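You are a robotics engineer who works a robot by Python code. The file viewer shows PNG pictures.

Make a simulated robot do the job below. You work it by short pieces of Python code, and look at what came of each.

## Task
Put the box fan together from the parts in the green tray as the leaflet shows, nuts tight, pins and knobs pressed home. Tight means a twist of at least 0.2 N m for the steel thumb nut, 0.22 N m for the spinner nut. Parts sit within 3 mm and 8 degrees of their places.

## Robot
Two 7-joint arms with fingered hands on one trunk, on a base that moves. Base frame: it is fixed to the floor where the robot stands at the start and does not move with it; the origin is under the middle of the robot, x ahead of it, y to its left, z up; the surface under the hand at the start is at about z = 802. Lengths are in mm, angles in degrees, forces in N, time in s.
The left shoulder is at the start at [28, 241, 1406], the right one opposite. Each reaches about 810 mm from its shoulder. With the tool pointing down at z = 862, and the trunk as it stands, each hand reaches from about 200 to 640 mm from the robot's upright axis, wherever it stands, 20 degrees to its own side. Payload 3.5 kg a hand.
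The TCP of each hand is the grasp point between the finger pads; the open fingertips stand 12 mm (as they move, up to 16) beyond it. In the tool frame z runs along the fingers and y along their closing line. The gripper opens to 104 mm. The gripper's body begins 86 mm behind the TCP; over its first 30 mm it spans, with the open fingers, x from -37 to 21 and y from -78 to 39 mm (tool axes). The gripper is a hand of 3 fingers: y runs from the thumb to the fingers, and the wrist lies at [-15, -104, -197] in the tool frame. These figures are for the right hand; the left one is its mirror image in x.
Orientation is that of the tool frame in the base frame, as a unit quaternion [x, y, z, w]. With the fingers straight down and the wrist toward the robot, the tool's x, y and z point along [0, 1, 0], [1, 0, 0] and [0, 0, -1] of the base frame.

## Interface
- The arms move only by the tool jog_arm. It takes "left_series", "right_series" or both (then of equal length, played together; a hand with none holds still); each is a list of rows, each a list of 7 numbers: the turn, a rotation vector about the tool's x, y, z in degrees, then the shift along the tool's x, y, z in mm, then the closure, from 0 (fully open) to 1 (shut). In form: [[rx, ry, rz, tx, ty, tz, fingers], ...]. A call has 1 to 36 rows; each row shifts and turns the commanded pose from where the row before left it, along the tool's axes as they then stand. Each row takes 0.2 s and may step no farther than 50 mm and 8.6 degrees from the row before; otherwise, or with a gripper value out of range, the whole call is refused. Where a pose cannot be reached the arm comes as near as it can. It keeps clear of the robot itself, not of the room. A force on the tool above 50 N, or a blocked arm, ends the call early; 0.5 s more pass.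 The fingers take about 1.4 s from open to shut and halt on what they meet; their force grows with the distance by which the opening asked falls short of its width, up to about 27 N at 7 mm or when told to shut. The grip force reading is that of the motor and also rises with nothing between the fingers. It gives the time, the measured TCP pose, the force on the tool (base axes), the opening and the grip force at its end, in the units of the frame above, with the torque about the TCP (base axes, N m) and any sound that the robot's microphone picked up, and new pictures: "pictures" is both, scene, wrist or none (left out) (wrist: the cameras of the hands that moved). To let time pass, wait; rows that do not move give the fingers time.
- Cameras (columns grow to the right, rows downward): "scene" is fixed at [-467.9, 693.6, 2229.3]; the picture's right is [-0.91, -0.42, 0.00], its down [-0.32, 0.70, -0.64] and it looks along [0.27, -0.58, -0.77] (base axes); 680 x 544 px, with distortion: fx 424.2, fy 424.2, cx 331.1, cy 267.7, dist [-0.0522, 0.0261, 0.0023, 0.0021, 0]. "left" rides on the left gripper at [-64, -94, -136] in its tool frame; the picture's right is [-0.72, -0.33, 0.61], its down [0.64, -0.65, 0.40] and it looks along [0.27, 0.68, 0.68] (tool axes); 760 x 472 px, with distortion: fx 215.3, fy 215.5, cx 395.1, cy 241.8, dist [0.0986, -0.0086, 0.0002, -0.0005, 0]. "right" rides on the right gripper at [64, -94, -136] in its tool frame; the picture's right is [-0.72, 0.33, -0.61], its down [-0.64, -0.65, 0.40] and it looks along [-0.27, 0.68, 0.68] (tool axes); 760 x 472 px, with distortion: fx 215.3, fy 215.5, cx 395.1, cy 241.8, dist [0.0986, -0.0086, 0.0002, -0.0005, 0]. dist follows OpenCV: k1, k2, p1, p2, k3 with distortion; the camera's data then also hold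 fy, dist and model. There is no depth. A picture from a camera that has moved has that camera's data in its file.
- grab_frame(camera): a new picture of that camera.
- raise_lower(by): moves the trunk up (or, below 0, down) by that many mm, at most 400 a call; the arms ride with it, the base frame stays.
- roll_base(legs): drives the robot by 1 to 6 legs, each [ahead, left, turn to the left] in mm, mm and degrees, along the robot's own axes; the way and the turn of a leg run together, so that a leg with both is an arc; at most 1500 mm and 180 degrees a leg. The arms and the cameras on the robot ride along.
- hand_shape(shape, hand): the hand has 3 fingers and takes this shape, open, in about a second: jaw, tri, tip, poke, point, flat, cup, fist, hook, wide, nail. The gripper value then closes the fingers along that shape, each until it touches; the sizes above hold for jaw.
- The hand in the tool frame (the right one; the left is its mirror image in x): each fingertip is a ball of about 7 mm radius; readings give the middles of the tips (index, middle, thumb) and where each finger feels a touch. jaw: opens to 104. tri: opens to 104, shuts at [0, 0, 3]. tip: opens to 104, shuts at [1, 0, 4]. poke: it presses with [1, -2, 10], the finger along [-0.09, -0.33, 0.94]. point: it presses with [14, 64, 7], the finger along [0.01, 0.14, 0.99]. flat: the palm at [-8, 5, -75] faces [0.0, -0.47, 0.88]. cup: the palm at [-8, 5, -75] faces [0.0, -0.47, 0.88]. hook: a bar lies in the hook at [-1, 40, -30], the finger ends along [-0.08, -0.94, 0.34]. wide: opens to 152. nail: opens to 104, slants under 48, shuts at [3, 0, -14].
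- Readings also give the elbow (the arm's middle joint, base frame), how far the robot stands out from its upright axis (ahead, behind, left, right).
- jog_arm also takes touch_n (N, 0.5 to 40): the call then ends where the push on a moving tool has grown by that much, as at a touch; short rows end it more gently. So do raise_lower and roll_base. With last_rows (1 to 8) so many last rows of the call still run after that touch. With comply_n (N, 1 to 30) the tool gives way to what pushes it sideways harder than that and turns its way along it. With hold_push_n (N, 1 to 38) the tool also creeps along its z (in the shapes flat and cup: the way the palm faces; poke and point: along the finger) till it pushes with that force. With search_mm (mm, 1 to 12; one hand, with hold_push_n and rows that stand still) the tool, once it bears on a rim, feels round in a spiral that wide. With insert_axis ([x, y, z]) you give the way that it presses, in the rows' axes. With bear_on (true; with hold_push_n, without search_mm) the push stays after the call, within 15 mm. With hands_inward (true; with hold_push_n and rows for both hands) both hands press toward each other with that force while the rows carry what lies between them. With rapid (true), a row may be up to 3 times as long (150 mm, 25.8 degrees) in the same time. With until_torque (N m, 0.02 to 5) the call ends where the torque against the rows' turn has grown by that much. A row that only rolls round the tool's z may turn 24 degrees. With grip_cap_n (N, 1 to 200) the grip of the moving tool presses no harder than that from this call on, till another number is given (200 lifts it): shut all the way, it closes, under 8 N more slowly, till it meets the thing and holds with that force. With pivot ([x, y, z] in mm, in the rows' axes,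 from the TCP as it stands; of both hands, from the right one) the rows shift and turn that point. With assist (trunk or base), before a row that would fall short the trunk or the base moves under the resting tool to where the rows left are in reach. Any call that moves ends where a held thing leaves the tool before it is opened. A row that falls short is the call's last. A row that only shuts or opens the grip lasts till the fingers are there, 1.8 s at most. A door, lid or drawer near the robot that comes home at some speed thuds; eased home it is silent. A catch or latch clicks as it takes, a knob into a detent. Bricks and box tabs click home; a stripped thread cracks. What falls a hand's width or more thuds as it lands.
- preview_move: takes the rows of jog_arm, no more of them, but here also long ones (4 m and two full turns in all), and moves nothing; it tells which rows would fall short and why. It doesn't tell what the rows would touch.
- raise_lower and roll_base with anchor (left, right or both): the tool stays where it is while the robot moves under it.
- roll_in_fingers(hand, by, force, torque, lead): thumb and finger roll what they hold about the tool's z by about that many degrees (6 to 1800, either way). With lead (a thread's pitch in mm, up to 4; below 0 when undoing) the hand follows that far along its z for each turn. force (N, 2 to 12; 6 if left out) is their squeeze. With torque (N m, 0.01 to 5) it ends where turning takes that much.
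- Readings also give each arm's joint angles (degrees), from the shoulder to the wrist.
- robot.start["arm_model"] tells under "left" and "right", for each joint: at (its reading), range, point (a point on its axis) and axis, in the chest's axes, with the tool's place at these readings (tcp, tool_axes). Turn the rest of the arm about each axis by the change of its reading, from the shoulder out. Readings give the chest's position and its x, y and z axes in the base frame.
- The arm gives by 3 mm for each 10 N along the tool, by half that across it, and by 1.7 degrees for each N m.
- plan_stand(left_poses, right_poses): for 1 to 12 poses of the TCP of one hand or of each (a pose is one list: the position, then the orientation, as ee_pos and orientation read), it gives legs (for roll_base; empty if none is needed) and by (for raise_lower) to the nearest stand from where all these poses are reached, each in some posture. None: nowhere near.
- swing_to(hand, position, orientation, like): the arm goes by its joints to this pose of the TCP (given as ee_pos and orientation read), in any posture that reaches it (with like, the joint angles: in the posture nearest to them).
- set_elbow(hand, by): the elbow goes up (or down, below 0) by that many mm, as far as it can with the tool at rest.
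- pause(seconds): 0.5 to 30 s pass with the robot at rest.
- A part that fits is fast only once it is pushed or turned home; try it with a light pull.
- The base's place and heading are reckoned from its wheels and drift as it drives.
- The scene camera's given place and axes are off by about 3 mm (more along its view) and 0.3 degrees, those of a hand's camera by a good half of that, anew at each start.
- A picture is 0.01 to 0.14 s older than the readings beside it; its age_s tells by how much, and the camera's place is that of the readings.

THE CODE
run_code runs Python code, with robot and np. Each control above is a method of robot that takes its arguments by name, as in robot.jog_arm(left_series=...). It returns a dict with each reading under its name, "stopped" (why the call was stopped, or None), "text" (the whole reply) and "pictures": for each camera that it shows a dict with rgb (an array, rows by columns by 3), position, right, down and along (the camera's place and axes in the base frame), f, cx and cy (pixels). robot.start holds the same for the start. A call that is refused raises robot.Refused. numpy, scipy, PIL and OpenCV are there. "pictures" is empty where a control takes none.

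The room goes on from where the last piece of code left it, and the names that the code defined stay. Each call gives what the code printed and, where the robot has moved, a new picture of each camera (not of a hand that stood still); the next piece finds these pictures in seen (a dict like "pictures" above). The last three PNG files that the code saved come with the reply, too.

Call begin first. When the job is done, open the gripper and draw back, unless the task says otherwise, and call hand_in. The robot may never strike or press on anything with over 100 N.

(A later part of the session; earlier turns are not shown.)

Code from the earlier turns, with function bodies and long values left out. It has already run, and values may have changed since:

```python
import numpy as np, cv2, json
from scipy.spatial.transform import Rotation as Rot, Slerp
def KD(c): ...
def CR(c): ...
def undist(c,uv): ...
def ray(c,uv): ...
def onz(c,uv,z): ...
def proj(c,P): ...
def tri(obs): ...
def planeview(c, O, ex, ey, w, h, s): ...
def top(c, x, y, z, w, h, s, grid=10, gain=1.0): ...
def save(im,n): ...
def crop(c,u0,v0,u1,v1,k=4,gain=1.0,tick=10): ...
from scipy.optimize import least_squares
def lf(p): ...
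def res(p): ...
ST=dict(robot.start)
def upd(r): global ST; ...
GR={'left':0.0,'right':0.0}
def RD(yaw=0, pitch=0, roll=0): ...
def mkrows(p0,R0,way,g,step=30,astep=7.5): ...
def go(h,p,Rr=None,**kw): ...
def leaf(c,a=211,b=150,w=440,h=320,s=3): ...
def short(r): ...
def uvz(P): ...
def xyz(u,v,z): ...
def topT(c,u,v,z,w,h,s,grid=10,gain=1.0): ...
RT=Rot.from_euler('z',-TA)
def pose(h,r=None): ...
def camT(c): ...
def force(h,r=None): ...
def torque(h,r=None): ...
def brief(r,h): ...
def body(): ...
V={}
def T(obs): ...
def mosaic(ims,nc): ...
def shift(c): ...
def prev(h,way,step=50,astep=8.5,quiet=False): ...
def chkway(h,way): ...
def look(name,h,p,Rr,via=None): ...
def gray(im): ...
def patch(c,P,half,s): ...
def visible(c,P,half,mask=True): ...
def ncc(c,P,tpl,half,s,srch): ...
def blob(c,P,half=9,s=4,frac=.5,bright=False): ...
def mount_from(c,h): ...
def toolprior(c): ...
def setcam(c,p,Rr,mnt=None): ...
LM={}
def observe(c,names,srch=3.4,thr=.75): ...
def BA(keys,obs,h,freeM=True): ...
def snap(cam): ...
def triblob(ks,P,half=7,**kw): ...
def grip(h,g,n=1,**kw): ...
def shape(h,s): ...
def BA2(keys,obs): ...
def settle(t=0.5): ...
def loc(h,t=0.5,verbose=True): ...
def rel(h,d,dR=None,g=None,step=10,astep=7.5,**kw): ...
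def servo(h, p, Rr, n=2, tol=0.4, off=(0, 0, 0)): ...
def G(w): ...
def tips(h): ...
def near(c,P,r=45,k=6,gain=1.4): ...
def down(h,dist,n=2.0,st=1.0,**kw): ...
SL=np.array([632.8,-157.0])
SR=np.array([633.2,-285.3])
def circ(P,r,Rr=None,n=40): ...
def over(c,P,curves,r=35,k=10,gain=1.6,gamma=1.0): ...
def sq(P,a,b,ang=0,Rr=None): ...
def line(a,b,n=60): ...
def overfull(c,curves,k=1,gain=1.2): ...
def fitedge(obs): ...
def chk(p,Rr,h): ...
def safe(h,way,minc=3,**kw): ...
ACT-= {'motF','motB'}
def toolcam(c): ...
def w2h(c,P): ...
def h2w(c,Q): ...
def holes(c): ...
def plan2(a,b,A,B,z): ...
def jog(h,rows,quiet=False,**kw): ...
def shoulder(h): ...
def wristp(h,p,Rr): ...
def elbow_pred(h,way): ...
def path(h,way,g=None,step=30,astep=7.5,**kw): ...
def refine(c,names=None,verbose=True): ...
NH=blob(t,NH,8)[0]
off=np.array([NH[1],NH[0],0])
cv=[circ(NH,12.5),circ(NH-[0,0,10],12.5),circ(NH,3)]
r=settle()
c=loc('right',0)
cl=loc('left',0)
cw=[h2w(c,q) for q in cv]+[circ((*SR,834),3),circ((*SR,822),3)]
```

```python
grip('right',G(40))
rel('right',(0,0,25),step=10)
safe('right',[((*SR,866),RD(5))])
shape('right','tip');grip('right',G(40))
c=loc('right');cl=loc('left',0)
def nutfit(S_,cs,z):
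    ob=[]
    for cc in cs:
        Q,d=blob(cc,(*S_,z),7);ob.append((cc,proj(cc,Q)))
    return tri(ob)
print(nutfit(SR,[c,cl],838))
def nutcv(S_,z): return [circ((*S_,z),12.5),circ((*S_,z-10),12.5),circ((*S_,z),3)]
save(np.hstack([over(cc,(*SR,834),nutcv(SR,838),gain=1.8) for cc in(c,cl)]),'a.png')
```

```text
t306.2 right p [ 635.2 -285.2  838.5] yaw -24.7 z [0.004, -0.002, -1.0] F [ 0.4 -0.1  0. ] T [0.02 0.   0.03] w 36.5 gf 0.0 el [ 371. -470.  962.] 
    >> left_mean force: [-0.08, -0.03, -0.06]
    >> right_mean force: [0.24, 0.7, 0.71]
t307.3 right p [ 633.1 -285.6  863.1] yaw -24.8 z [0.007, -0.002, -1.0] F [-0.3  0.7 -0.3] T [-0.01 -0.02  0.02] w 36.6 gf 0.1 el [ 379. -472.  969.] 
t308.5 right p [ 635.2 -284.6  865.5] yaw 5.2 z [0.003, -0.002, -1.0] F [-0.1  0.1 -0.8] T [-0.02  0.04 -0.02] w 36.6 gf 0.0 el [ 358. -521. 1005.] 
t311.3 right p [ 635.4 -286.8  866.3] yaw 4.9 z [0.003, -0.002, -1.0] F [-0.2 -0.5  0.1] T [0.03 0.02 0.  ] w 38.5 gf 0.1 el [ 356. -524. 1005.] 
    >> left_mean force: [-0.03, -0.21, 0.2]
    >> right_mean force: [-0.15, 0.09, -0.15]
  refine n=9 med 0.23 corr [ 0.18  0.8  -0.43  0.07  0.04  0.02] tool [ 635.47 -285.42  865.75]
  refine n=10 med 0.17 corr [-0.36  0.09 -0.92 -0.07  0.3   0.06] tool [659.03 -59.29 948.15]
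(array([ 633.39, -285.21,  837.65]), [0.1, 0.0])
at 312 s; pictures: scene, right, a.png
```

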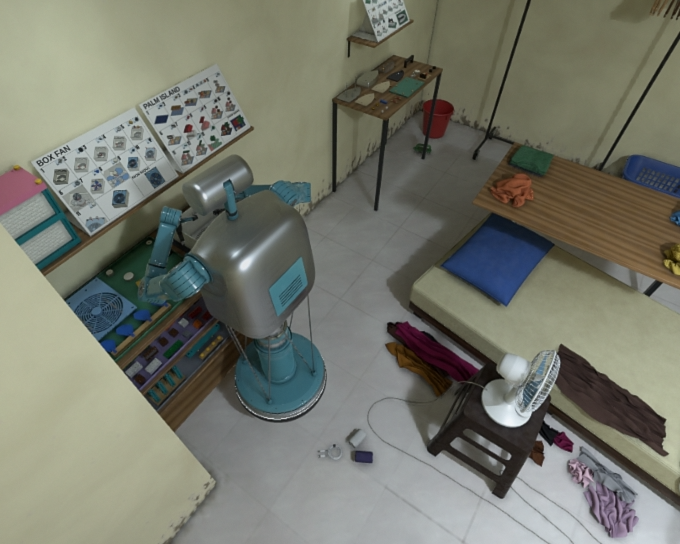

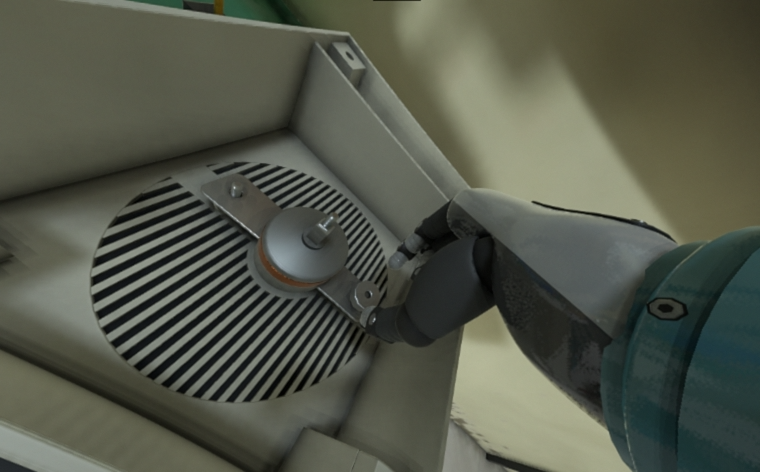

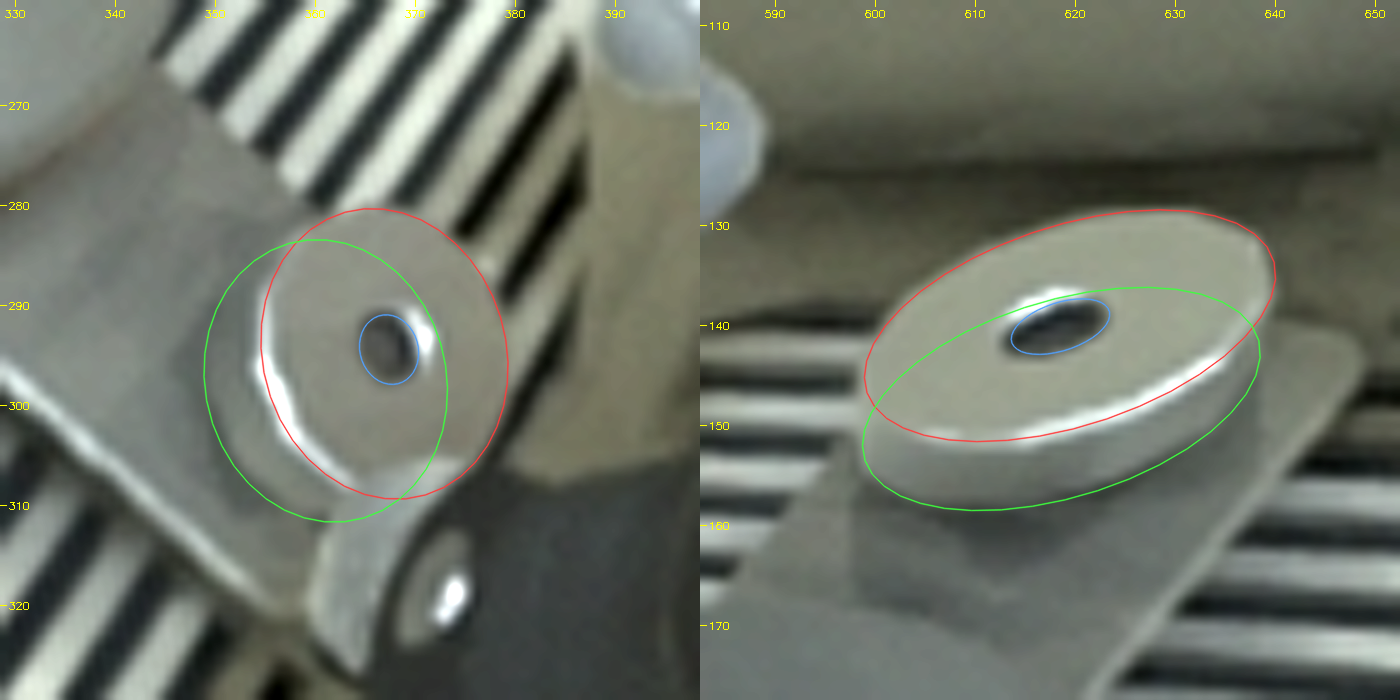

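```python
c=servo('right',(*SR,846),RD(5),n=1)
p,_=c['tool'];rel('right',np.array([*SR,838.0])-p,step=3)
c=loc('right')
def roll(h,**kw):
    r=upd(robot.roll_in_fingers(hand=h,**kw));brief(r,h);GR[h]=G(r[h+'_grip_width']);return r
r=roll('right',by=360,lead=1.0,torque=0.15)
c=loc('right');cl=loc('left',0);tips('right')
print(nutfit(SR,[c,cl],837))
save(np.hstack([over(cc,(*SR,834),nutcv(SR,838),gain=1.8) for cc in(c,cl)]),'a.png')
```

```text
servo n=8 left over [ 0.64 -0.6   0.56] 0.12 deg
t314.5 right p [ 633.  -284.3  837.8] yaw 4.9 z [0.003, -0.002, -1.0] F [-0.3 -0.3  0.1] T [-0.01 -0.    0.  ] w 39.9 gf 0.1 el [ 345. -521.  999.] 
  refine n=8 med 0.33 corr [ 0.44 -0.75 -0.27  0.06  0.08  0.  ] tool [ 633.44 -285.55  837.72]
t338.3 right p [ 632.2 -285.6  837. ] yaw 4.9 z [0.003, -0.002, -1.0] F [0.8 0.3 0.3] T [-0.    0.01 -0.02] w 24.5 gf 0.0 el [ 346. -520. 1000.] 
    >> left_mean force: [-0.09, -0.14, -0.09]
    >> right_mean force: [1.14, -0.03, 0.07]
    >> fingers rolled: 365.0
    >> strokes: 10
  refine n=8 med 0.25 corr [ 0.95  0.18 -0.05  0.06  0.09  0.  ] tool [ 633.56 -285.44  836.98]
  refine n=10 med 0.14 corr [-0.48  0.17 -1.16 -0.11  0.29  0.01] tool [658.92 -59.27 947.97]
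  tips [[0.1, 22.4, 4.4], [-7.8, -4.2, -47.2], [-0.4, -21.7, 2.5]]
(array([ 633.61, -285.51,  835.86]), [0.1, 0.1])
at 339 s; pictures: scene, right, a.png
```

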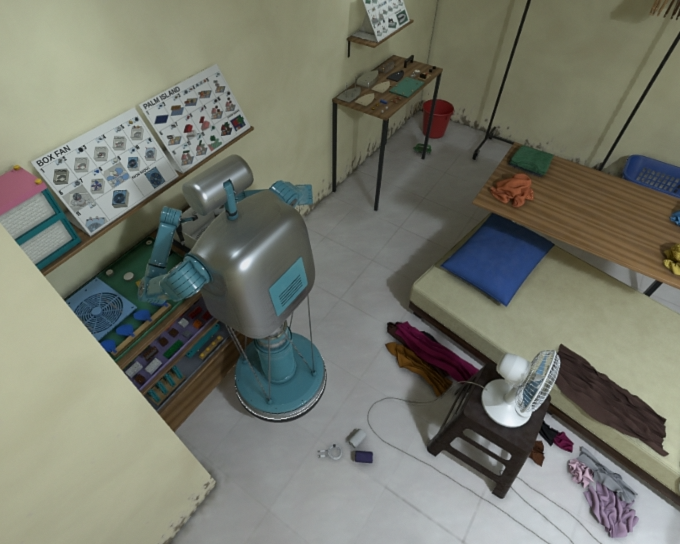

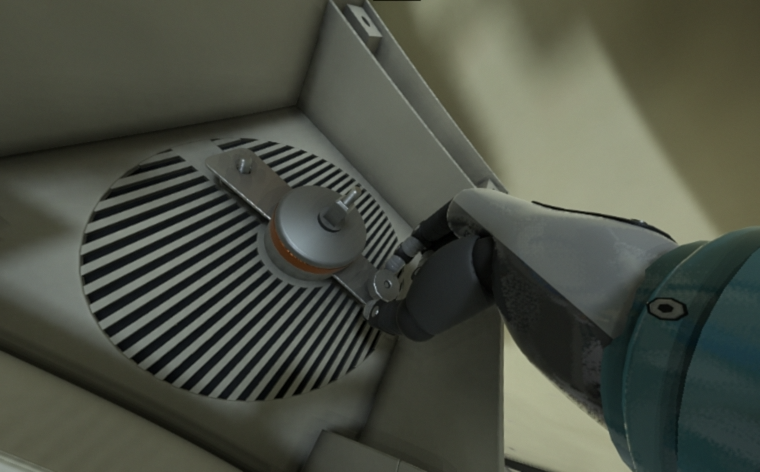

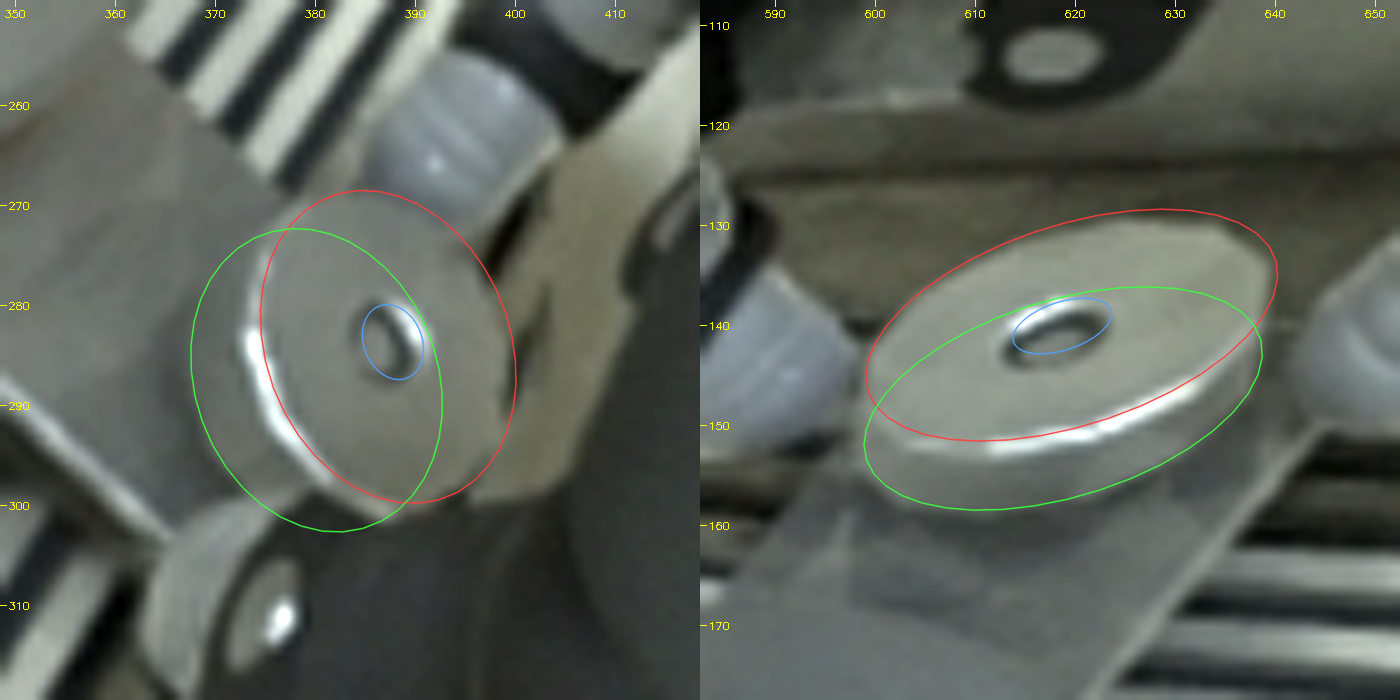

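```python
r=roll('right',by=1000,lead=1.8,torque=0.1)
c=loc('right');cl=loc('left',0);tips('right')
save(np.hstack([over(cc,(*SR,830),nutcv(SR,832),gain=1.8) for cc in(c,cl)]),'a.png')
```

```text
t425.9 right p [ 619.6 -298.3  846.1] yaw 46.0 z [0.024, 0.01, -1.0] F [-0.8 -1.3  0.6] T [-0.01 -0.02 -0.01] w 5.0 gf 8.7 el [ 340. -563. 1060.] STOP:the grip shut on nothing
    >> left_mean force: [0.0, -0.03, 0.07]
    >> right_mean force: [-1.92, -1.55, -0.06]
    >> right_touch: [-, -, [3.7, -24.1, 8.7]]
    >> fingers rolled: 688.0
    >> strokes: 17
  refine n=2 med 0.22 corr [ 2.05 -1.03 -0.37 -0.04 -2.02  0.04] tool [ 622.07 -299.23  845.23]
  refine: no landmarks tool [659.29 -59.36 949.13]
  tips [[3.7, -10.6, -1.6], [-9.1, -1.7, -58.2], [0.5, -23.3, 2.1]]
at 426 s; pictures: scene, right, a.png
```

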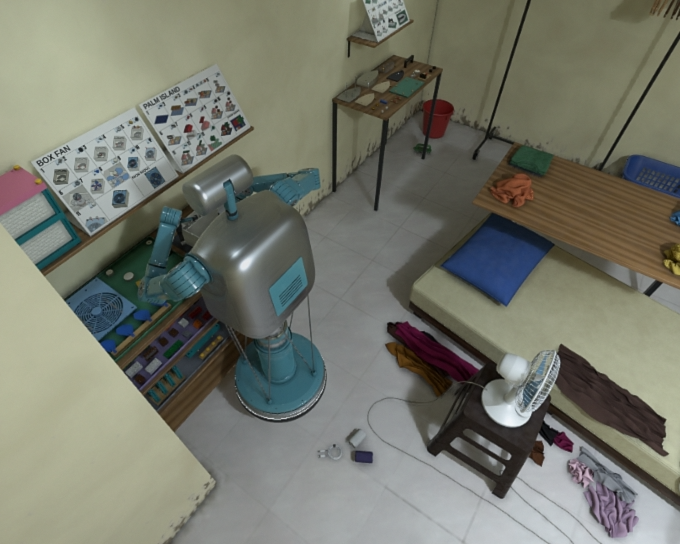

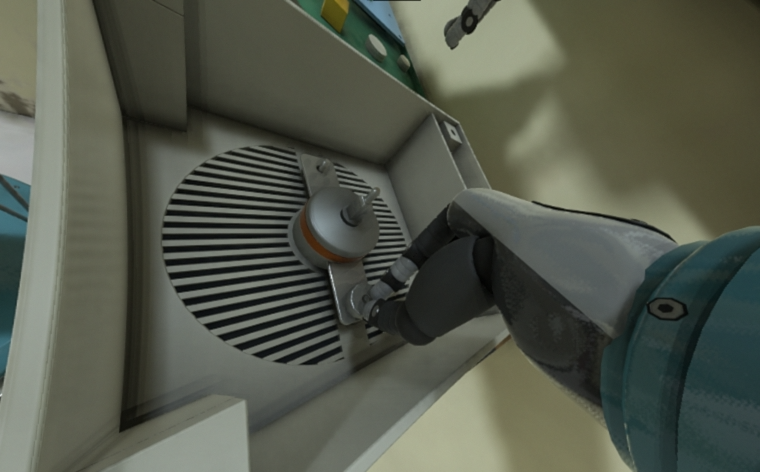

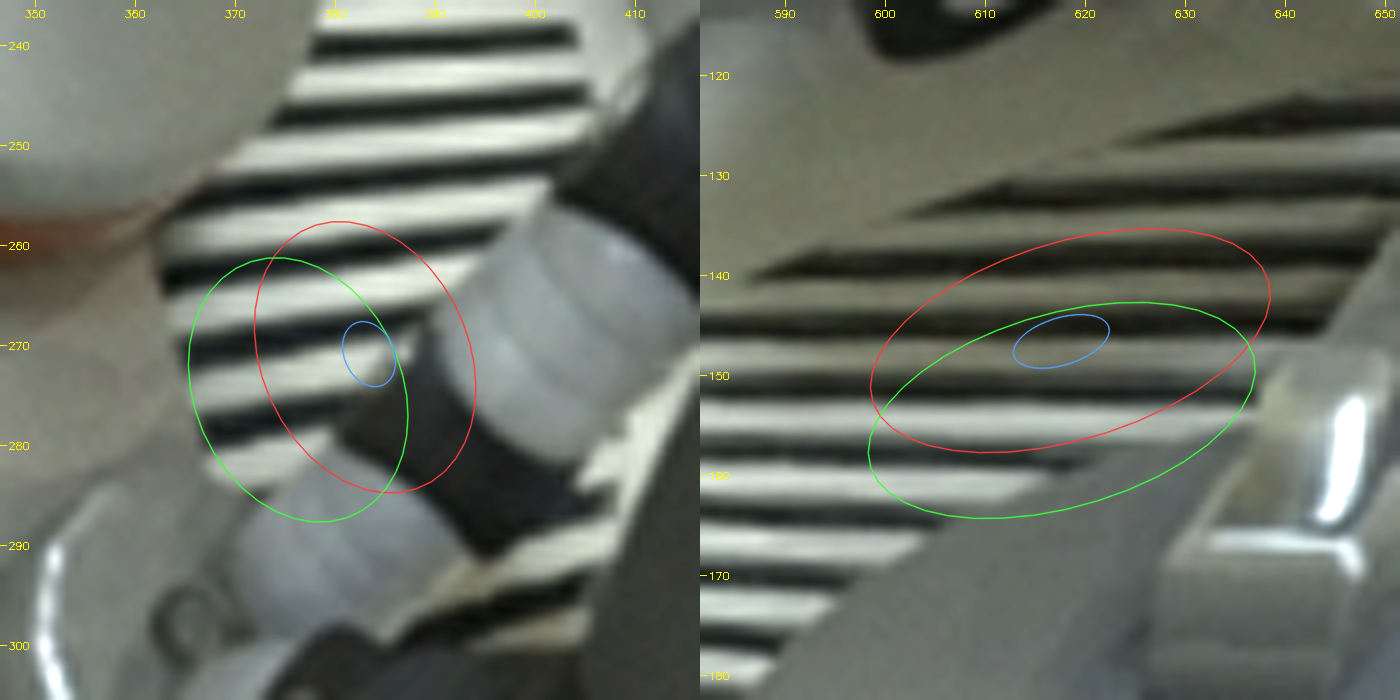

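```python
print(r['text'])
rel('right',(0,0,30),step=5,g=GR['right'])
rel('right',(0,0,65),step=15)
cl=snap('left');cr=snap('right');V['x1']=cl;V['x2']=cr
cv=[line(LM[a]['P'],LM[b]['P']) for a,b in(('FL','FR'),('FR','BR'),('BR','BL'),('BL','FL'))]
save(np.vstack([overfull(cl,cv,1.5),overfull(cr,cv,1.5)]),'a.png')
```

```text
time_s: 425.9
left_ee_pos: [637.4, -177.9, 949.3]
left_orientation: [0.869, 0.495, -0.002, 0.002]
left_contact_force: [-0.8, 0.2, -0.3]
left_mean force: [0.0, -0.03, 0.07]
left_wrist_torque: [0.04, 0.02, -0.04]
left_grip_width: 85.1
left_grip_force: 0.1
left_shape: tri
left_fingertips: [[-8.6, 48.9, 4.4], [9.2, 49.3, 3.4], [0.1, -49.9, 2.5]]
left_joint angles: [52.9, 8.9, -50.3, 114.5, 21.1, -102.9, 41.3]
left_elbow: [515.0, 114.1, 984.7]
right_ee_pos: [554.9, -406.2, 846.1]
right_orientation: [0.458, 0.889, 0.008, 0.01]
right_contact_force: [-1.0, -1.1, 0.6]
right_mean force: [-1.92, -1.55, -0.06]
right_wrist_torque: [-0.01, -0.02, -0.01]
right_grip_width: 5.0
right_grip_force: 8.7
right_shape: tip
right_fingertips: [[4.6, -10.9, -2.3], [-9.1, -1.7, -58.2], [0.5, -23.3, 2.1]]
right_touch: [-, -, [3.7, -24.1, 8.7]]
right_joint angles: [31.4, 64.8, -41.7, 120.4, 62.4, -50.2, -1.5]
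right_elbow: [231.5, -615.7, 1060.0]
trunk travel left (down, up): [-283.0, 471.0]
robot x, y, heading: [175.2, -91.3, -10.5]
stands out: [545.0, 240.0, 335.0, 581.0]
chest position: [226.3, -100.7, 1188.2]
chest axes: [[0.9735, -0.1797, -0.1413], [0.1815, 0.9834, 0.0001], [0.1389, -0.0257, 0.99]]
stops so far: 1
fingers rolled: 688.0
strokes: 17
stopped: the grip shut on nothing
t428.1 right p [ 619.4 -298.6  874.8] yaw 45.8 z [0.023, 0.006, -1.0] F [0.5 0.3 0. ] T [-0.01  0.01  0.03] w 0.0 gf 0.1 el [ 339. -567. 1070.] 
t429.6 right p [ 620.1 -298.8  940.7] yaw 45.8 z [0.024, 0.01, -1.0] F [-0.7  0.6 -0.1] T [ 0.01 -0.01 -0.01] w 0.0 gf 0.1 el [ 348. -573. 1093.]
at 430 s; pictures: scene, right, a.png
```

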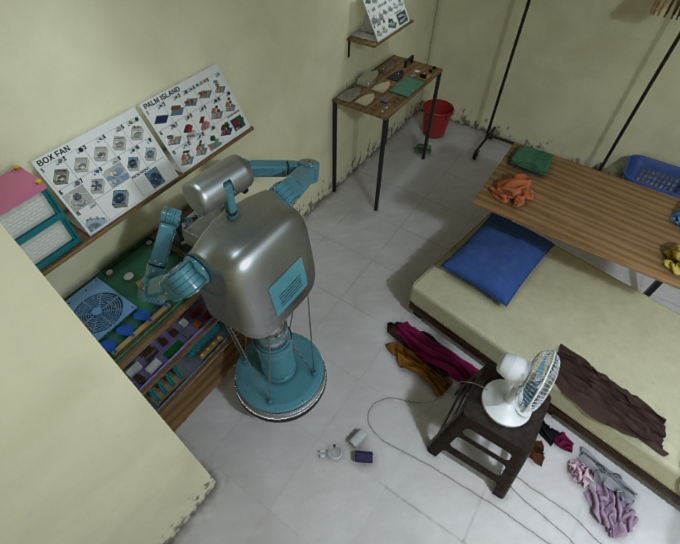

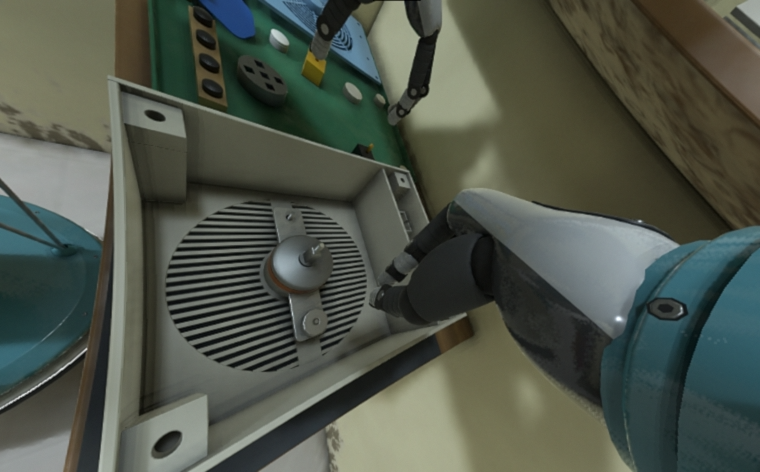

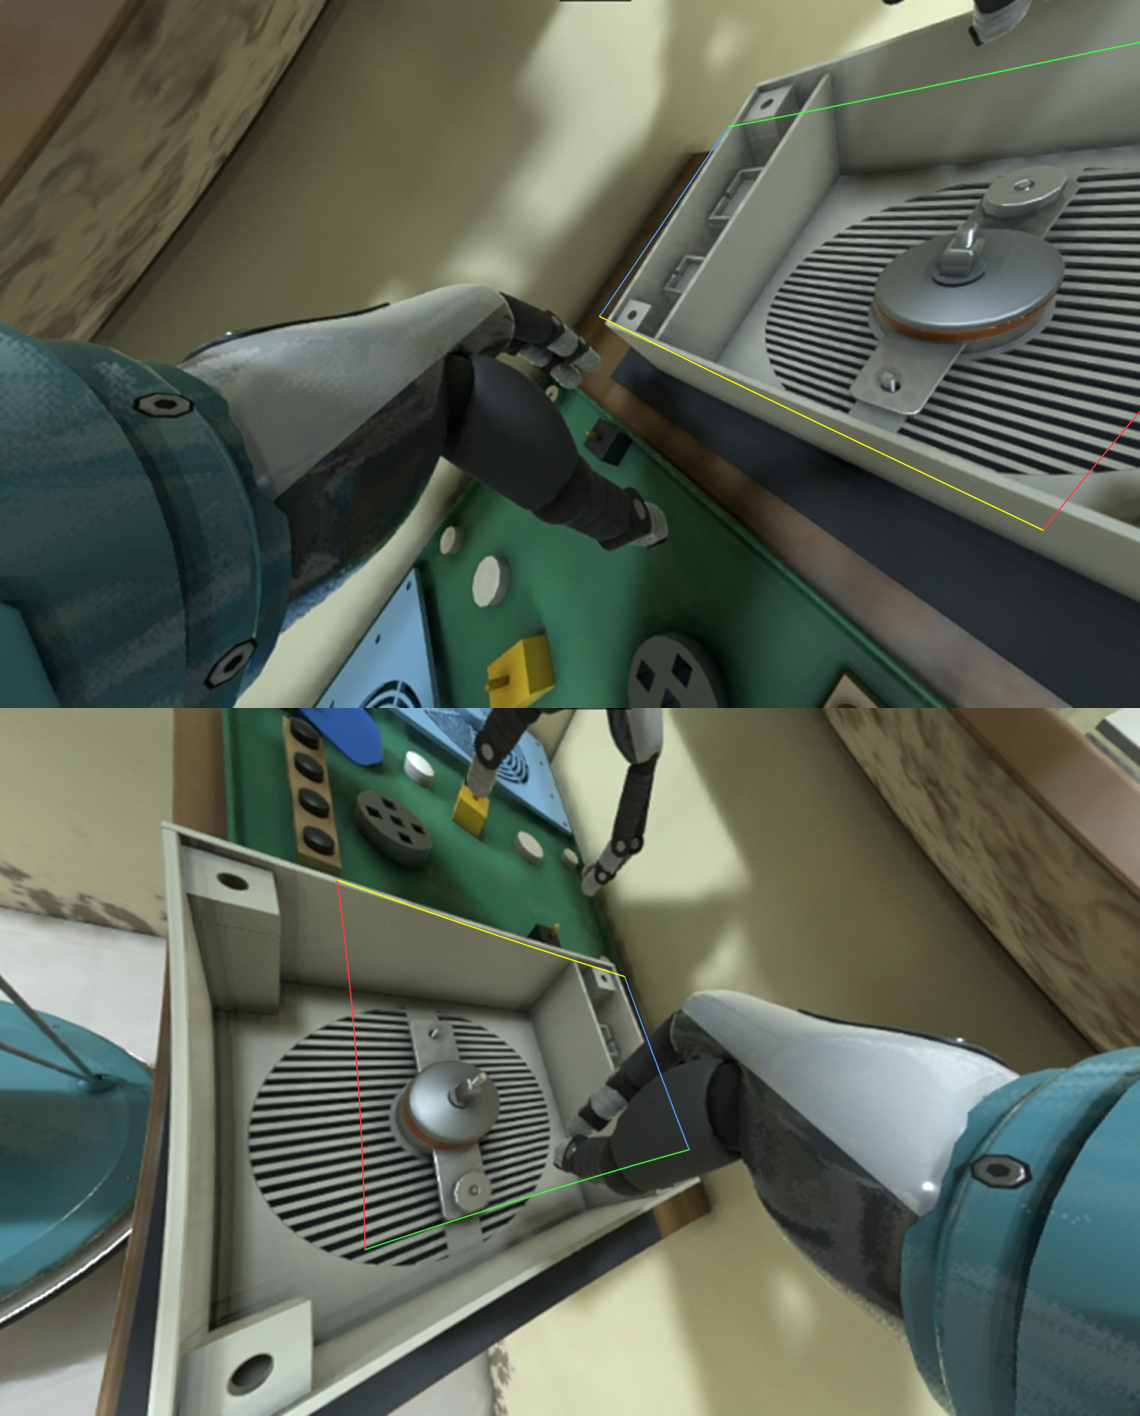

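```python
HN=[n for n in LM if n[0]=='f' or n in('FL','FR','BL','BR')]
H0={n:LM[n]['P'].copy() for n in HN};HC0=np.array([633.0,-221.15,0]);SL0,SR0=SL.copy(),SR.copy()
HP=np.array([0,0,0.])  # du,dv,deg
def HT(P,hp=None):
    hp=HP if hp is None else hp
    P=np.array(P,float);Q=np.zeros(P.shape[:-1]+(3,));Q[...,:P.shape[-1]]=P
    Q=Rot.from_euler('z',hp[2],degrees=True).apply(Q-HC0)+HC0+[hp[0],hp[1],0]
    return Q[...,:P.shape[-1]]
def sethousing(hp):
    global HP,SL,SR
    HP=np.array(hp,float)
    for n in HN:
        LM[n]['P']=HT(H0[n])
        if LM[n]['kind']=='t':
            a=Rot.from_euler('z',-HP[2],degrees=True)
            LM[n]['tpl']=gray(planeview(V['h3'],H0[n],a.apply([0,-1,0]),a.apply([-1,0,0]),2*LM[n]['half'],2*LM[n]['half'],2.5))
    SL,SR=HT(SL0),HT(SR0)
def fithousing(cs,obs=None,it=2):
    for k in range(it):
        cs0=[setcam(c,*toolprior(c)) for c in cs]
        ob=obs if (obs and k==0) else [observe(c,[n for n in HN if n in ACT]) for c in cs0]
        def f(x):
            r=[]
            for i,(c,o) in enumerate(zip(cs0,ob)):
                d=x[3+6*i:9+6*i];p,Rr=c['tool'];cc=setcam(c,p+d[:3],Rr*Rot.from_rotvec(np.radians(d[3:])))
                r+=[d[:3]/.6,d[3:]/.15]
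                for n in o: r.append(np.nan_to_num((proj(cc,HT(H0[n],x[:3]))-o[n])/(.2 if LM[n]['kind']=='t' else .5)))
            return np.concatenate(r)
        s=least_squares(f,np.r_[HP,np.zeros(6*len(cs))],loss='soft_l1')
        sethousing(s.x[:3])
    print('housing',HP,'n',[len(o) for o in ob],'cost %.1f'%s.cost)
fithousing([cl,cr],[{'BL':np.array((421.5,210.)),'BR':np.array((512,69.))},{'FL':np.array((155,115.)),'FR':np.array((167,443.)),'BL':np.array((402,180.))}],it=3)
print(SL,SR,np.hypot(*HP[:2]))
cl=refine(cl);cr=refine(cr)
save(np.hstack([over(cc,(*SR,830),nutcv(SR,832),gain=1.8) for cc in(cr,cl)]),'a.png')
save(top(cr,600,-240,802,420,340,3,20,1.5),'b.png')
```

```text
housing [-31.89 -19.44   2.84] n [8, 11] cost 8.8
[ 597.73 -176.53] [ 604.49 -304.65] 37.34584939516328
  refine n=8 med 0.08 corr [ 0.01  0.26 -1.06  0.1   0.19 -0.05] tool [659.41 -59.18 948.01]
  refine n=12 med 0.18 corr [-0.06 -0.09  0.4   0.02 -0.12 -0.01] tool [ 620.29 -298.64  940.99]
at 430 s; pictures: a.png, b.png
```

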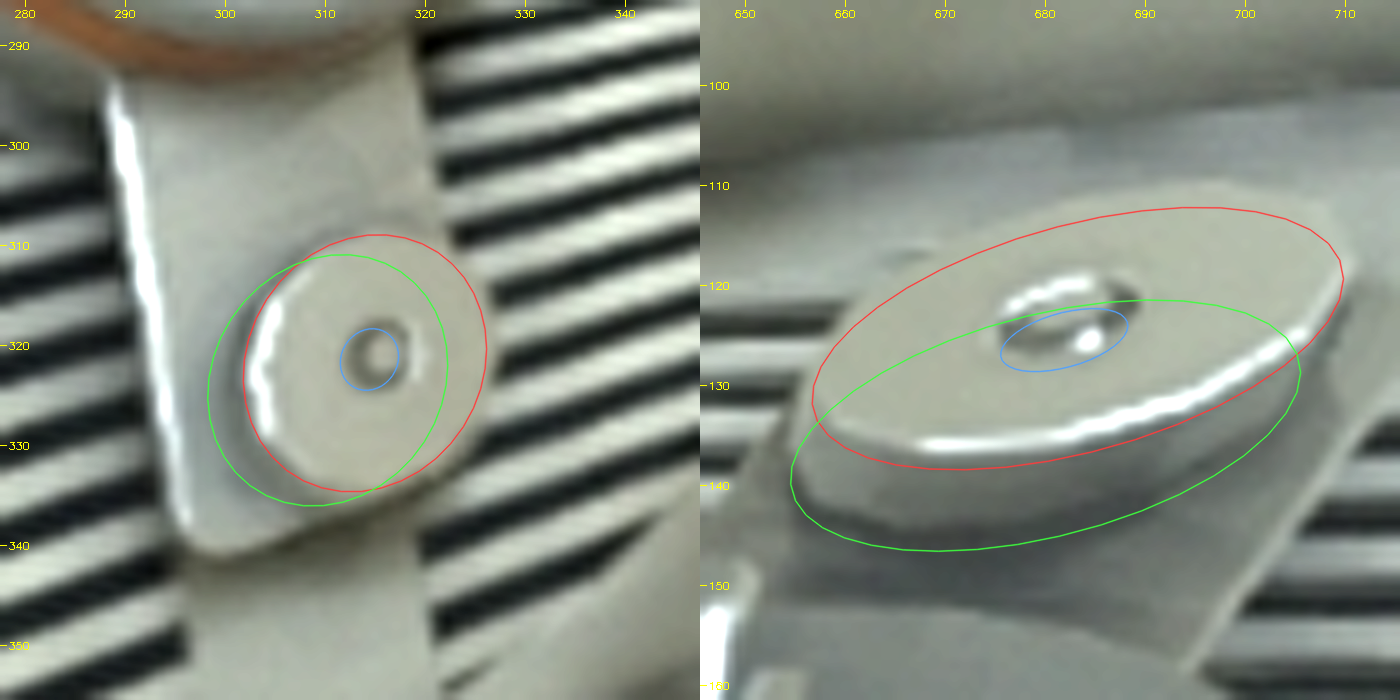

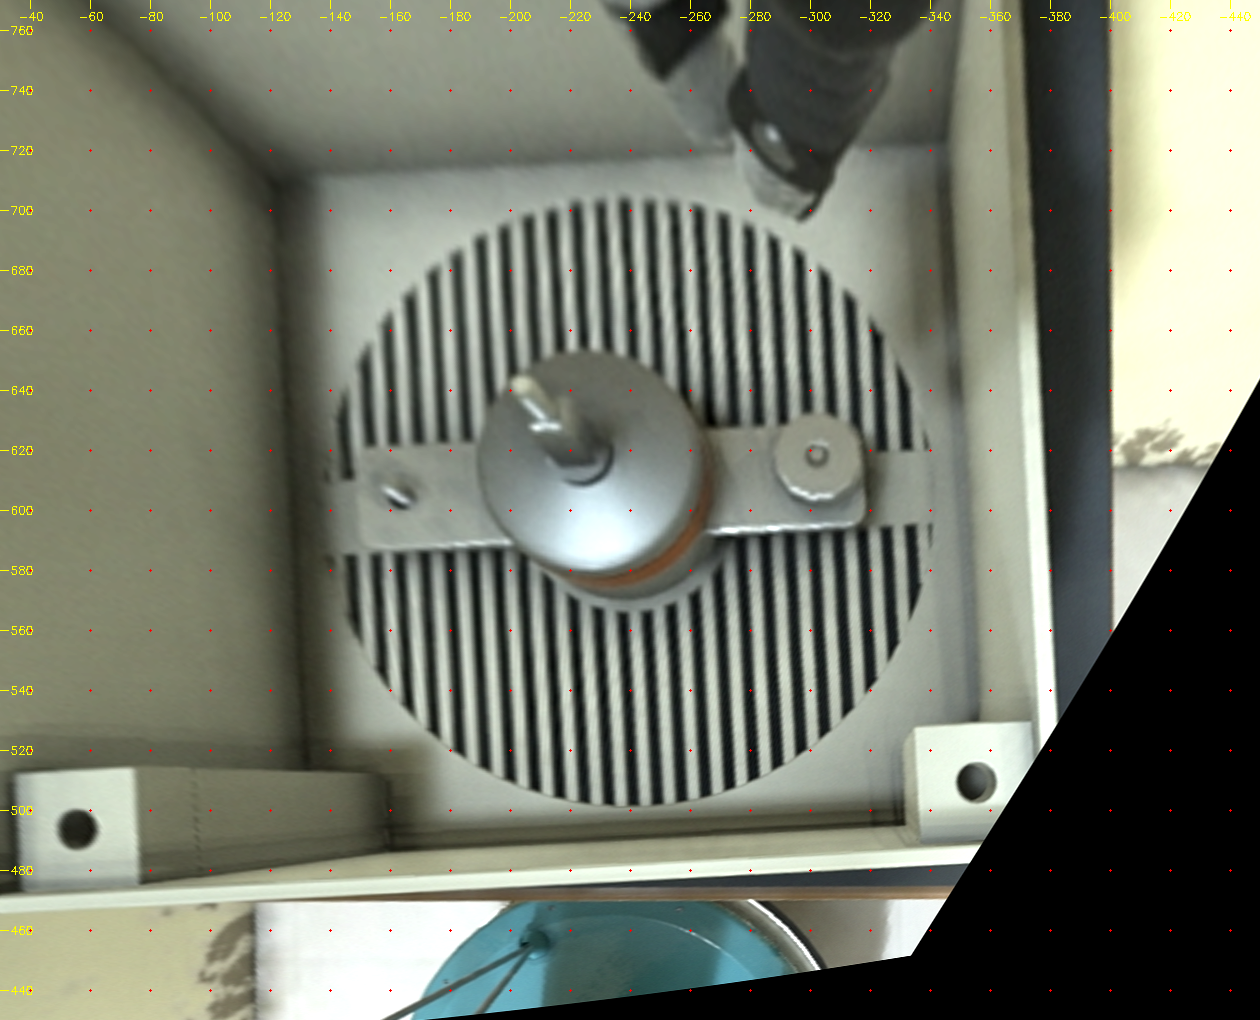

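```python
safe('right',[((*SR,940),RD(25))])
shape('right','tri');grip('right',G(40))
safe('right',[((*SR,860),RD(25))])
c=servo('right',(*SR,846),RD(25),n=1,off=(0,-.8,0))
p,_=c['tool'];rel('right',np.array([*SR,835.8])-RD(25).apply([0,-.8,0])-p,step=3)
c=loc('right');brief(ST,'right')
def meanT(h,n=6):
    T_=[];F_=[]
    for i in range(n):
        r=settle(0.5) if i==0 else robot.grab_frame(camera=h)
        if h+'_wrist_torque' not in r: r=settle(0.5)
        T_.append(torque(h,r));F_.append(force(h,r))
    return np.mean(F_,0),np.mean(T_,0),np.std(T_,0)
print(meanT('right'))
r=grip('right',1.0,grip_cap_n=7);r=settle();brief(r,'right')
c=loc('right');print(w2h(c,(*SR,834)))
save(over(c,(*SR,830),nutcv(SR,834),gain=1.8),'a.png')
```

```text
t433.0 right p [ 605.3 -305.9  940.3] yaw 25.0 z [0.01, 0.002, -1.0] F [ 0.8  0.1 -0.7] T [-0.01 -0.01  0.02] w 0.0 gf 0.1 el [ 340. -577. 1097.] 
t435.9 right p [ 605.1 -305.7  940.2] yaw 25.3 z [0.008, 0.003, -1.0] F [-0.4 -0.6 -0.5] T [-0.01 -0.01  0.01] w 40.6 gf 0.0 el [ 340. -577. 1097.] 
    >> left_mean force: [-0.08, 0.17, -0.09]
    >> right_mean force: [-0.07, 0.04, -0.01]
t437.0 right p [ 603.8 -304.   858.1] yaw 24.7 z [-0.004, -0.003, -1.0] F [ 0.5 -0.1  0.5] T [ 0.01  0.01 -0.02] w 40.5 gf 0.2 el [ 328. -567. 1063.] 
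  servo n=8 left over [ 0.49  0.24 -0.46] 0.39 deg
t439.9 right p [ 605.1 -303.5  836.9] yaw 25.2 z [-0.0, -0.004, -1.0] F [-0.2  0.6  0.5] T [0. 0. 0.] w 40.5 gf 0.0 el [ 325. -565. 1054.] 
  refine n=8 med 0.17 corr [ 0.82 -0.53 -0.25  0.04 -0.06 -0.07] tool [ 605.53 -304.09  836.07]
t440.4 right p [ 605.  -303.4  836.9] yaw 25.3 z [-0.002, -0.004, -1.0] F [-0.3  1.   0.1] T [-0.01 -0.02  0.  ] w 40.5 gf 0.1 el [ 325. -565. 1054.] 
    >> left_mean force: [-0.18, 0.29, -0.12]
    >> right_mean force: [0.15, 0.18, -0.02]
(array([-0.34,  0.  ,  0.1 ]), array([-0.01, -0.  , -0.  ]), array([0.02, 0.02, 0.03]))
t445.1 right p [ 604.9 -303.2  836.9] yaw 25.2 z [-0.001, -0.002, -1.0] F [-0.3 -0.2 -0.5] T [0.   0.03 0.  ] w 17.0 gf 7.5 el [ 325. -565. 1054.] 
    >> left_mean force: [-0.15, -0.07, -0.01]
    >> right_mean force: [-0.12, 0.08, 0.2]
    >> right_touch: [[5.6, 10.3, 3.6], [-7.4, 9.3, 4.2], [-1.4, -11.9, 3.2]]
t445.6 right p [ 604.9 -303.2  837. ] yaw 25.2 z [-0.002, -0.004, -1.0] F [-0.9  0.6 -0.2] T [-0.05  0.04  0.02] w 16.8 gf 7.0 el [ 325. -565. 1054.] 
    >> left_mean force: [-0.03, 0.02, -0.34]
    >> right_mean force: [-0.02, 0.59, 0.01]
    >> right_touch: [[5.9, 9.5, 3.7], [-7.4, 10.0, 4.3], [-1.1, -12.7, 2.8]]
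  refine n=8 med 0.16 corr [ 0.83 -0.58 -0.2   0.01 -0.06 -0.08] tool [ 605.44 -304.04  836.25]
[-1.11 -0.14 -2.25]
at 446 s; pictures: scene, right, a.png
```

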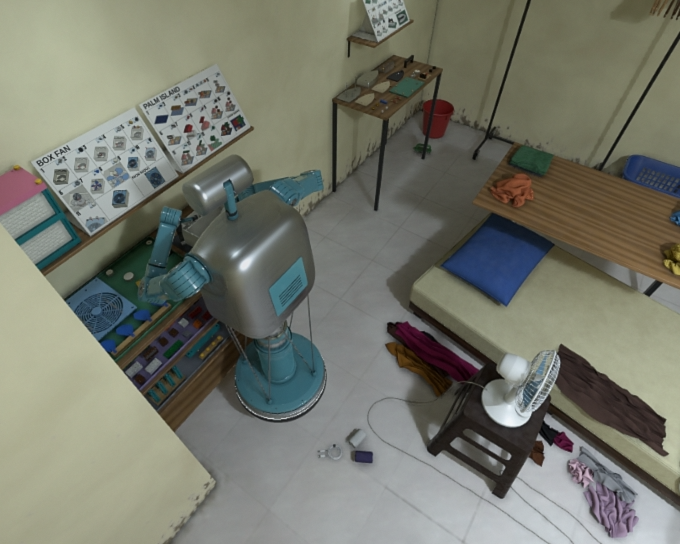

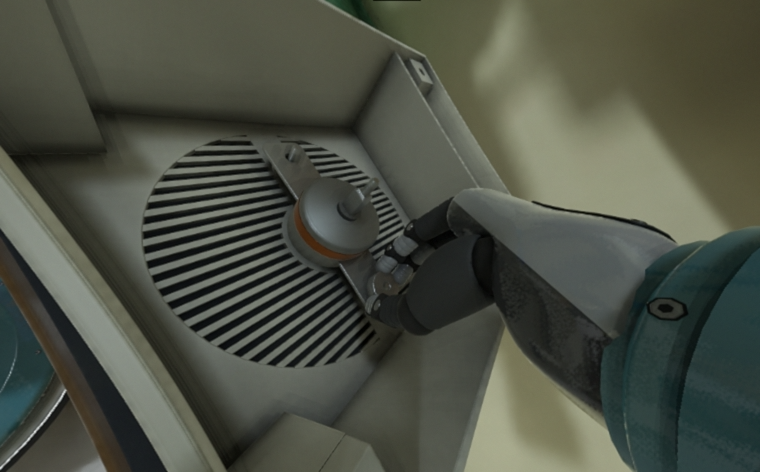

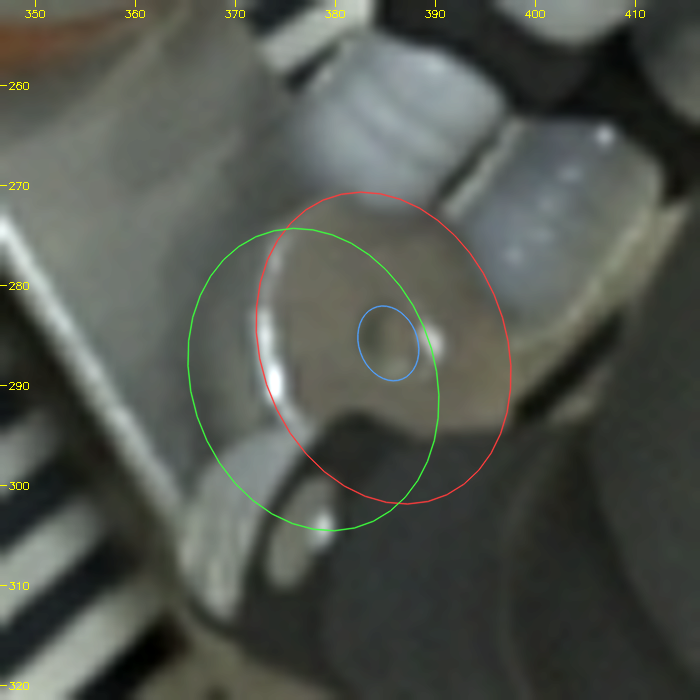

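```python
def meanT(h,n=4):
    T_=[];F_=[]
    for i in range(n):
        r=settle(0.5);T_.append(torque(h,r));F_.append(RT.apply(r[h+'_mean force']))
    return np.mean(F_,0),np.mean(T_,0)
def twist(h,piv,deg,inc=10,tmax=.1,fmax=4.5,pitch=2.0,sgn=1,n=2):
    done=0
    while done<deg-1e-6:
        k=max(1,int(round(inc/5)));a=inc/k
        r=jog(h,[[0,0,sgn*a,0,0,pitch*a/360,1.0]]*k,pivot=[float(piv[0]),float(piv[1]),4.0],quiet=True)
        done+=inc
        F,T_=meanT(h,n)
        print('  %+d'%done,'F',F,'Tz %.3f'%T_[2],'w',ST[h+'_grip_width'],'gf',ST[h+'_grip_force'],'touch',ST.get(h+'_touch'),[l for l in r['text'].split('\n') if 'sound' in l or 'heard' in l])
        if sgn*T_[2]>tmax or np.hypot(F[0],F[1])>fmax: return done,F,T_
    return done,F,T_
piv=(-.5,-1.2)
twist('right',piv,50)
c=loc('right');print(w2h(c,(*SR,834)))
save(over(c,(*SR,830),nutcv(SR,834),gain=1.8),'a.png')
```

```text
+10 F [-1.12  1.81  0.12] Tz 0.095 w 18.2 gf 7.4 touch [[6.2, 11.2, 3.1], [-4.9, 11.2, 4.2], [-1.2, -12.2, 2.8]] []
  +20 F [-1.82  1.89  0.34] Tz 0.090 w 17.4 gf 7.1 touch [[6.0, 11.2, 3.5], [-5.7, 10.2, 2.9], [0.1, -12.1, 2.7]] []
  +30 F [-1.65  2.7   0.2 ] Tz 0.120 w 16.8 gf 7.0 touch [[6.2, 11.3, 3.1], [-5.0, 10.6, 3.7], [0.5, -11.5, 2.7]] []
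  refine n=7 med 0.24 corr [ 0.7  -0.92 -1.18  0.1   0.08 -0.  ] tool [ 605.99 -304.72  835.58]
[-1.48 -0.07 -1.59]
at 452 s; pictures: scene, right, a.png
```

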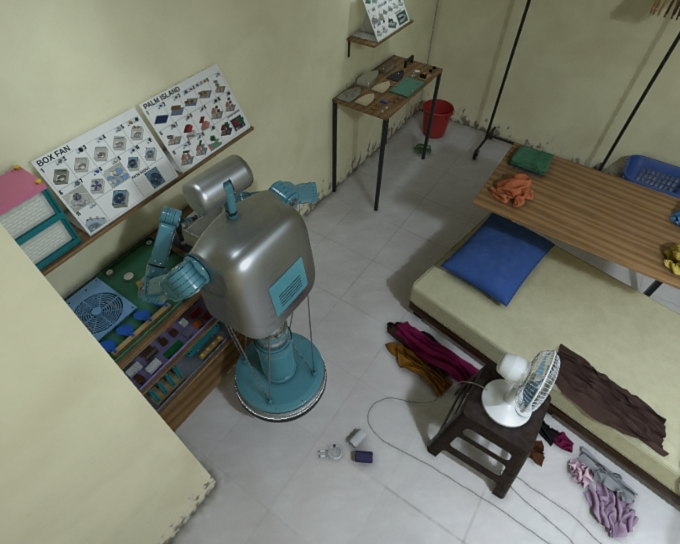

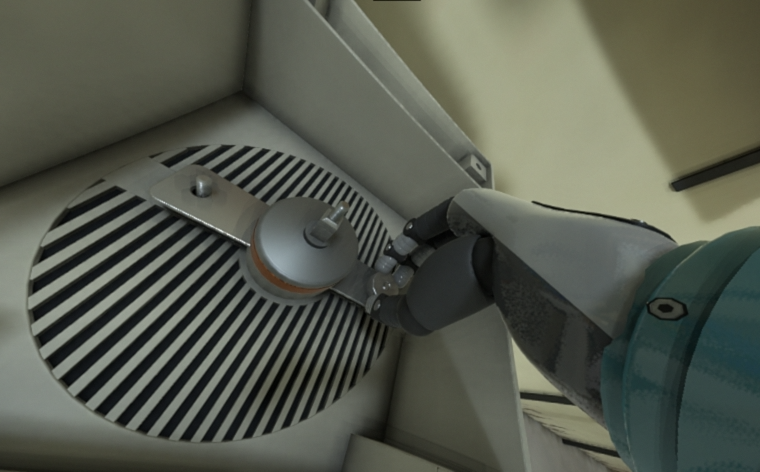

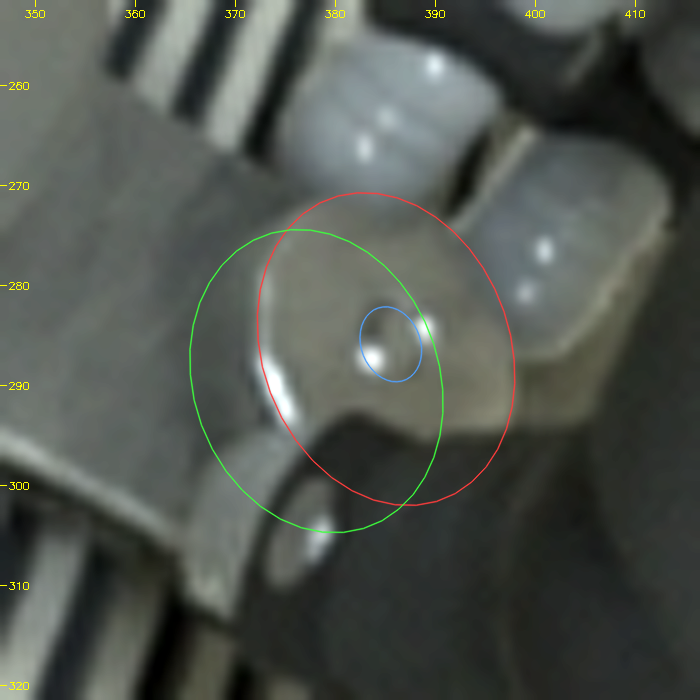

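```python
def regrip(h,S_,z,yaw,gN,offy=-1.0,w=36):
    grip(h,G(w),quiet=True)
    c=loc(h,verbose=False);p,Rr=c['tool'];Rt=RD(yaw)
    rel(h,np.array([*S_,z+1.5])-Rt.apply([0,offy,0])-p,Rt*Rr.inv(),astep=6,quiet=True)
    c=servo(h,(*S_,z),Rt,n=2,off=(0,offy,0),tol=.45)
    grip(h,1.0,grip_cap_n=7,quiet=True);settle(.5)
    if gN>7: grip(h,1.0,2,grip_cap_n=gN,quiet=True)
    r=settle(.8);brief(r,h)
    c=loc(h,0,verbose=False);q=w2h(c,(*S_,z-2));print('  centre in hand',q,'tool',c['tool'][0])
    return (q[1],q[0])
piv=regrip('right',SR,835.6,25,18)
print(meanT('right'))
twist('right',piv,45,inc=5,tmax=.26,fmax=6,n=3)
```

```text
servo n=8 left over [-0.58  0.41  0.31] 0.37 deg
t461.3 right p [ 605.4 -304.4  835.1] yaw 25.2 z [0.001, 0.002, -1.0] F [2.2 1.  0.2] T [ 0.03 -0.    0.03] w 14.1 gf 17.6 el [ 325. -566. 1056.] 
    >> left_mean force: [-0.16, 0.18, -0.13]
    >> right_mean force: [2.42, 0.1, 0.48]
    >> right_touch: [[7.1, 10.2, 4.1], [-6.7, 9.0, 3.0], [-0.2, -12.7, 3.1]]
  centre in hand [-1.62  0.42 -1.62] tool [ 606.14 -304.34  835.22]
(array([2.13, 0.57, 0.03]), array([ 0.03, -0.03,  0.01]))
  +5 F [1.14 0.64 0.13] Tz 0.130 w 13.4 gf 18.7 touch [[7.6, 9.3, 3.5], [-6.9, 9.2, 3.9], [-0.5, -12.6, 3.5]] []
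  +10 F [ 1.28  0.79 -0.03] Tz 0.153 w 13.5 gf 18.1 touch [[7.2, 9.8, 4.2], [-6.1, 9.5, 4.3], [0.9, -13.3, 2.7]] []
  +15 F [ 0.58 -0.19  0.03] Tz 0.153 w 13.4 gf 18.1 touch [[7.0, 8.4, 3.7], [-5.8, 9.3, 4.2], [1.0, -13.7, 3.3]] []
  +20 F [ 0.72 -0.17 -0.21] Tz 0.167 w 12.9 gf 17.6 touch [[8.5, 8.2, 3.5], [-6.6, 9.1, 3.2], [0.4, -13.7, 2.5]] []
  +25 F [ 1.57  4.02 -0.07] Tz 0.067 w 13.0 gf 17.8 touch [[7.5, 7.0, 4.1], [-7.7, 8.6, 3.6], [1.8, -13.0, 3.4]] []
  +30 F [3.04 6.73 0.08] Tz 0.027 w 13.3 gf 18.4 touch [[5.6, 7.6, 3.4], [-8.2, 10.0, 4.9], [0.3, -13.3, 2.6]] []
at 476 s; pictures: scene, right
```

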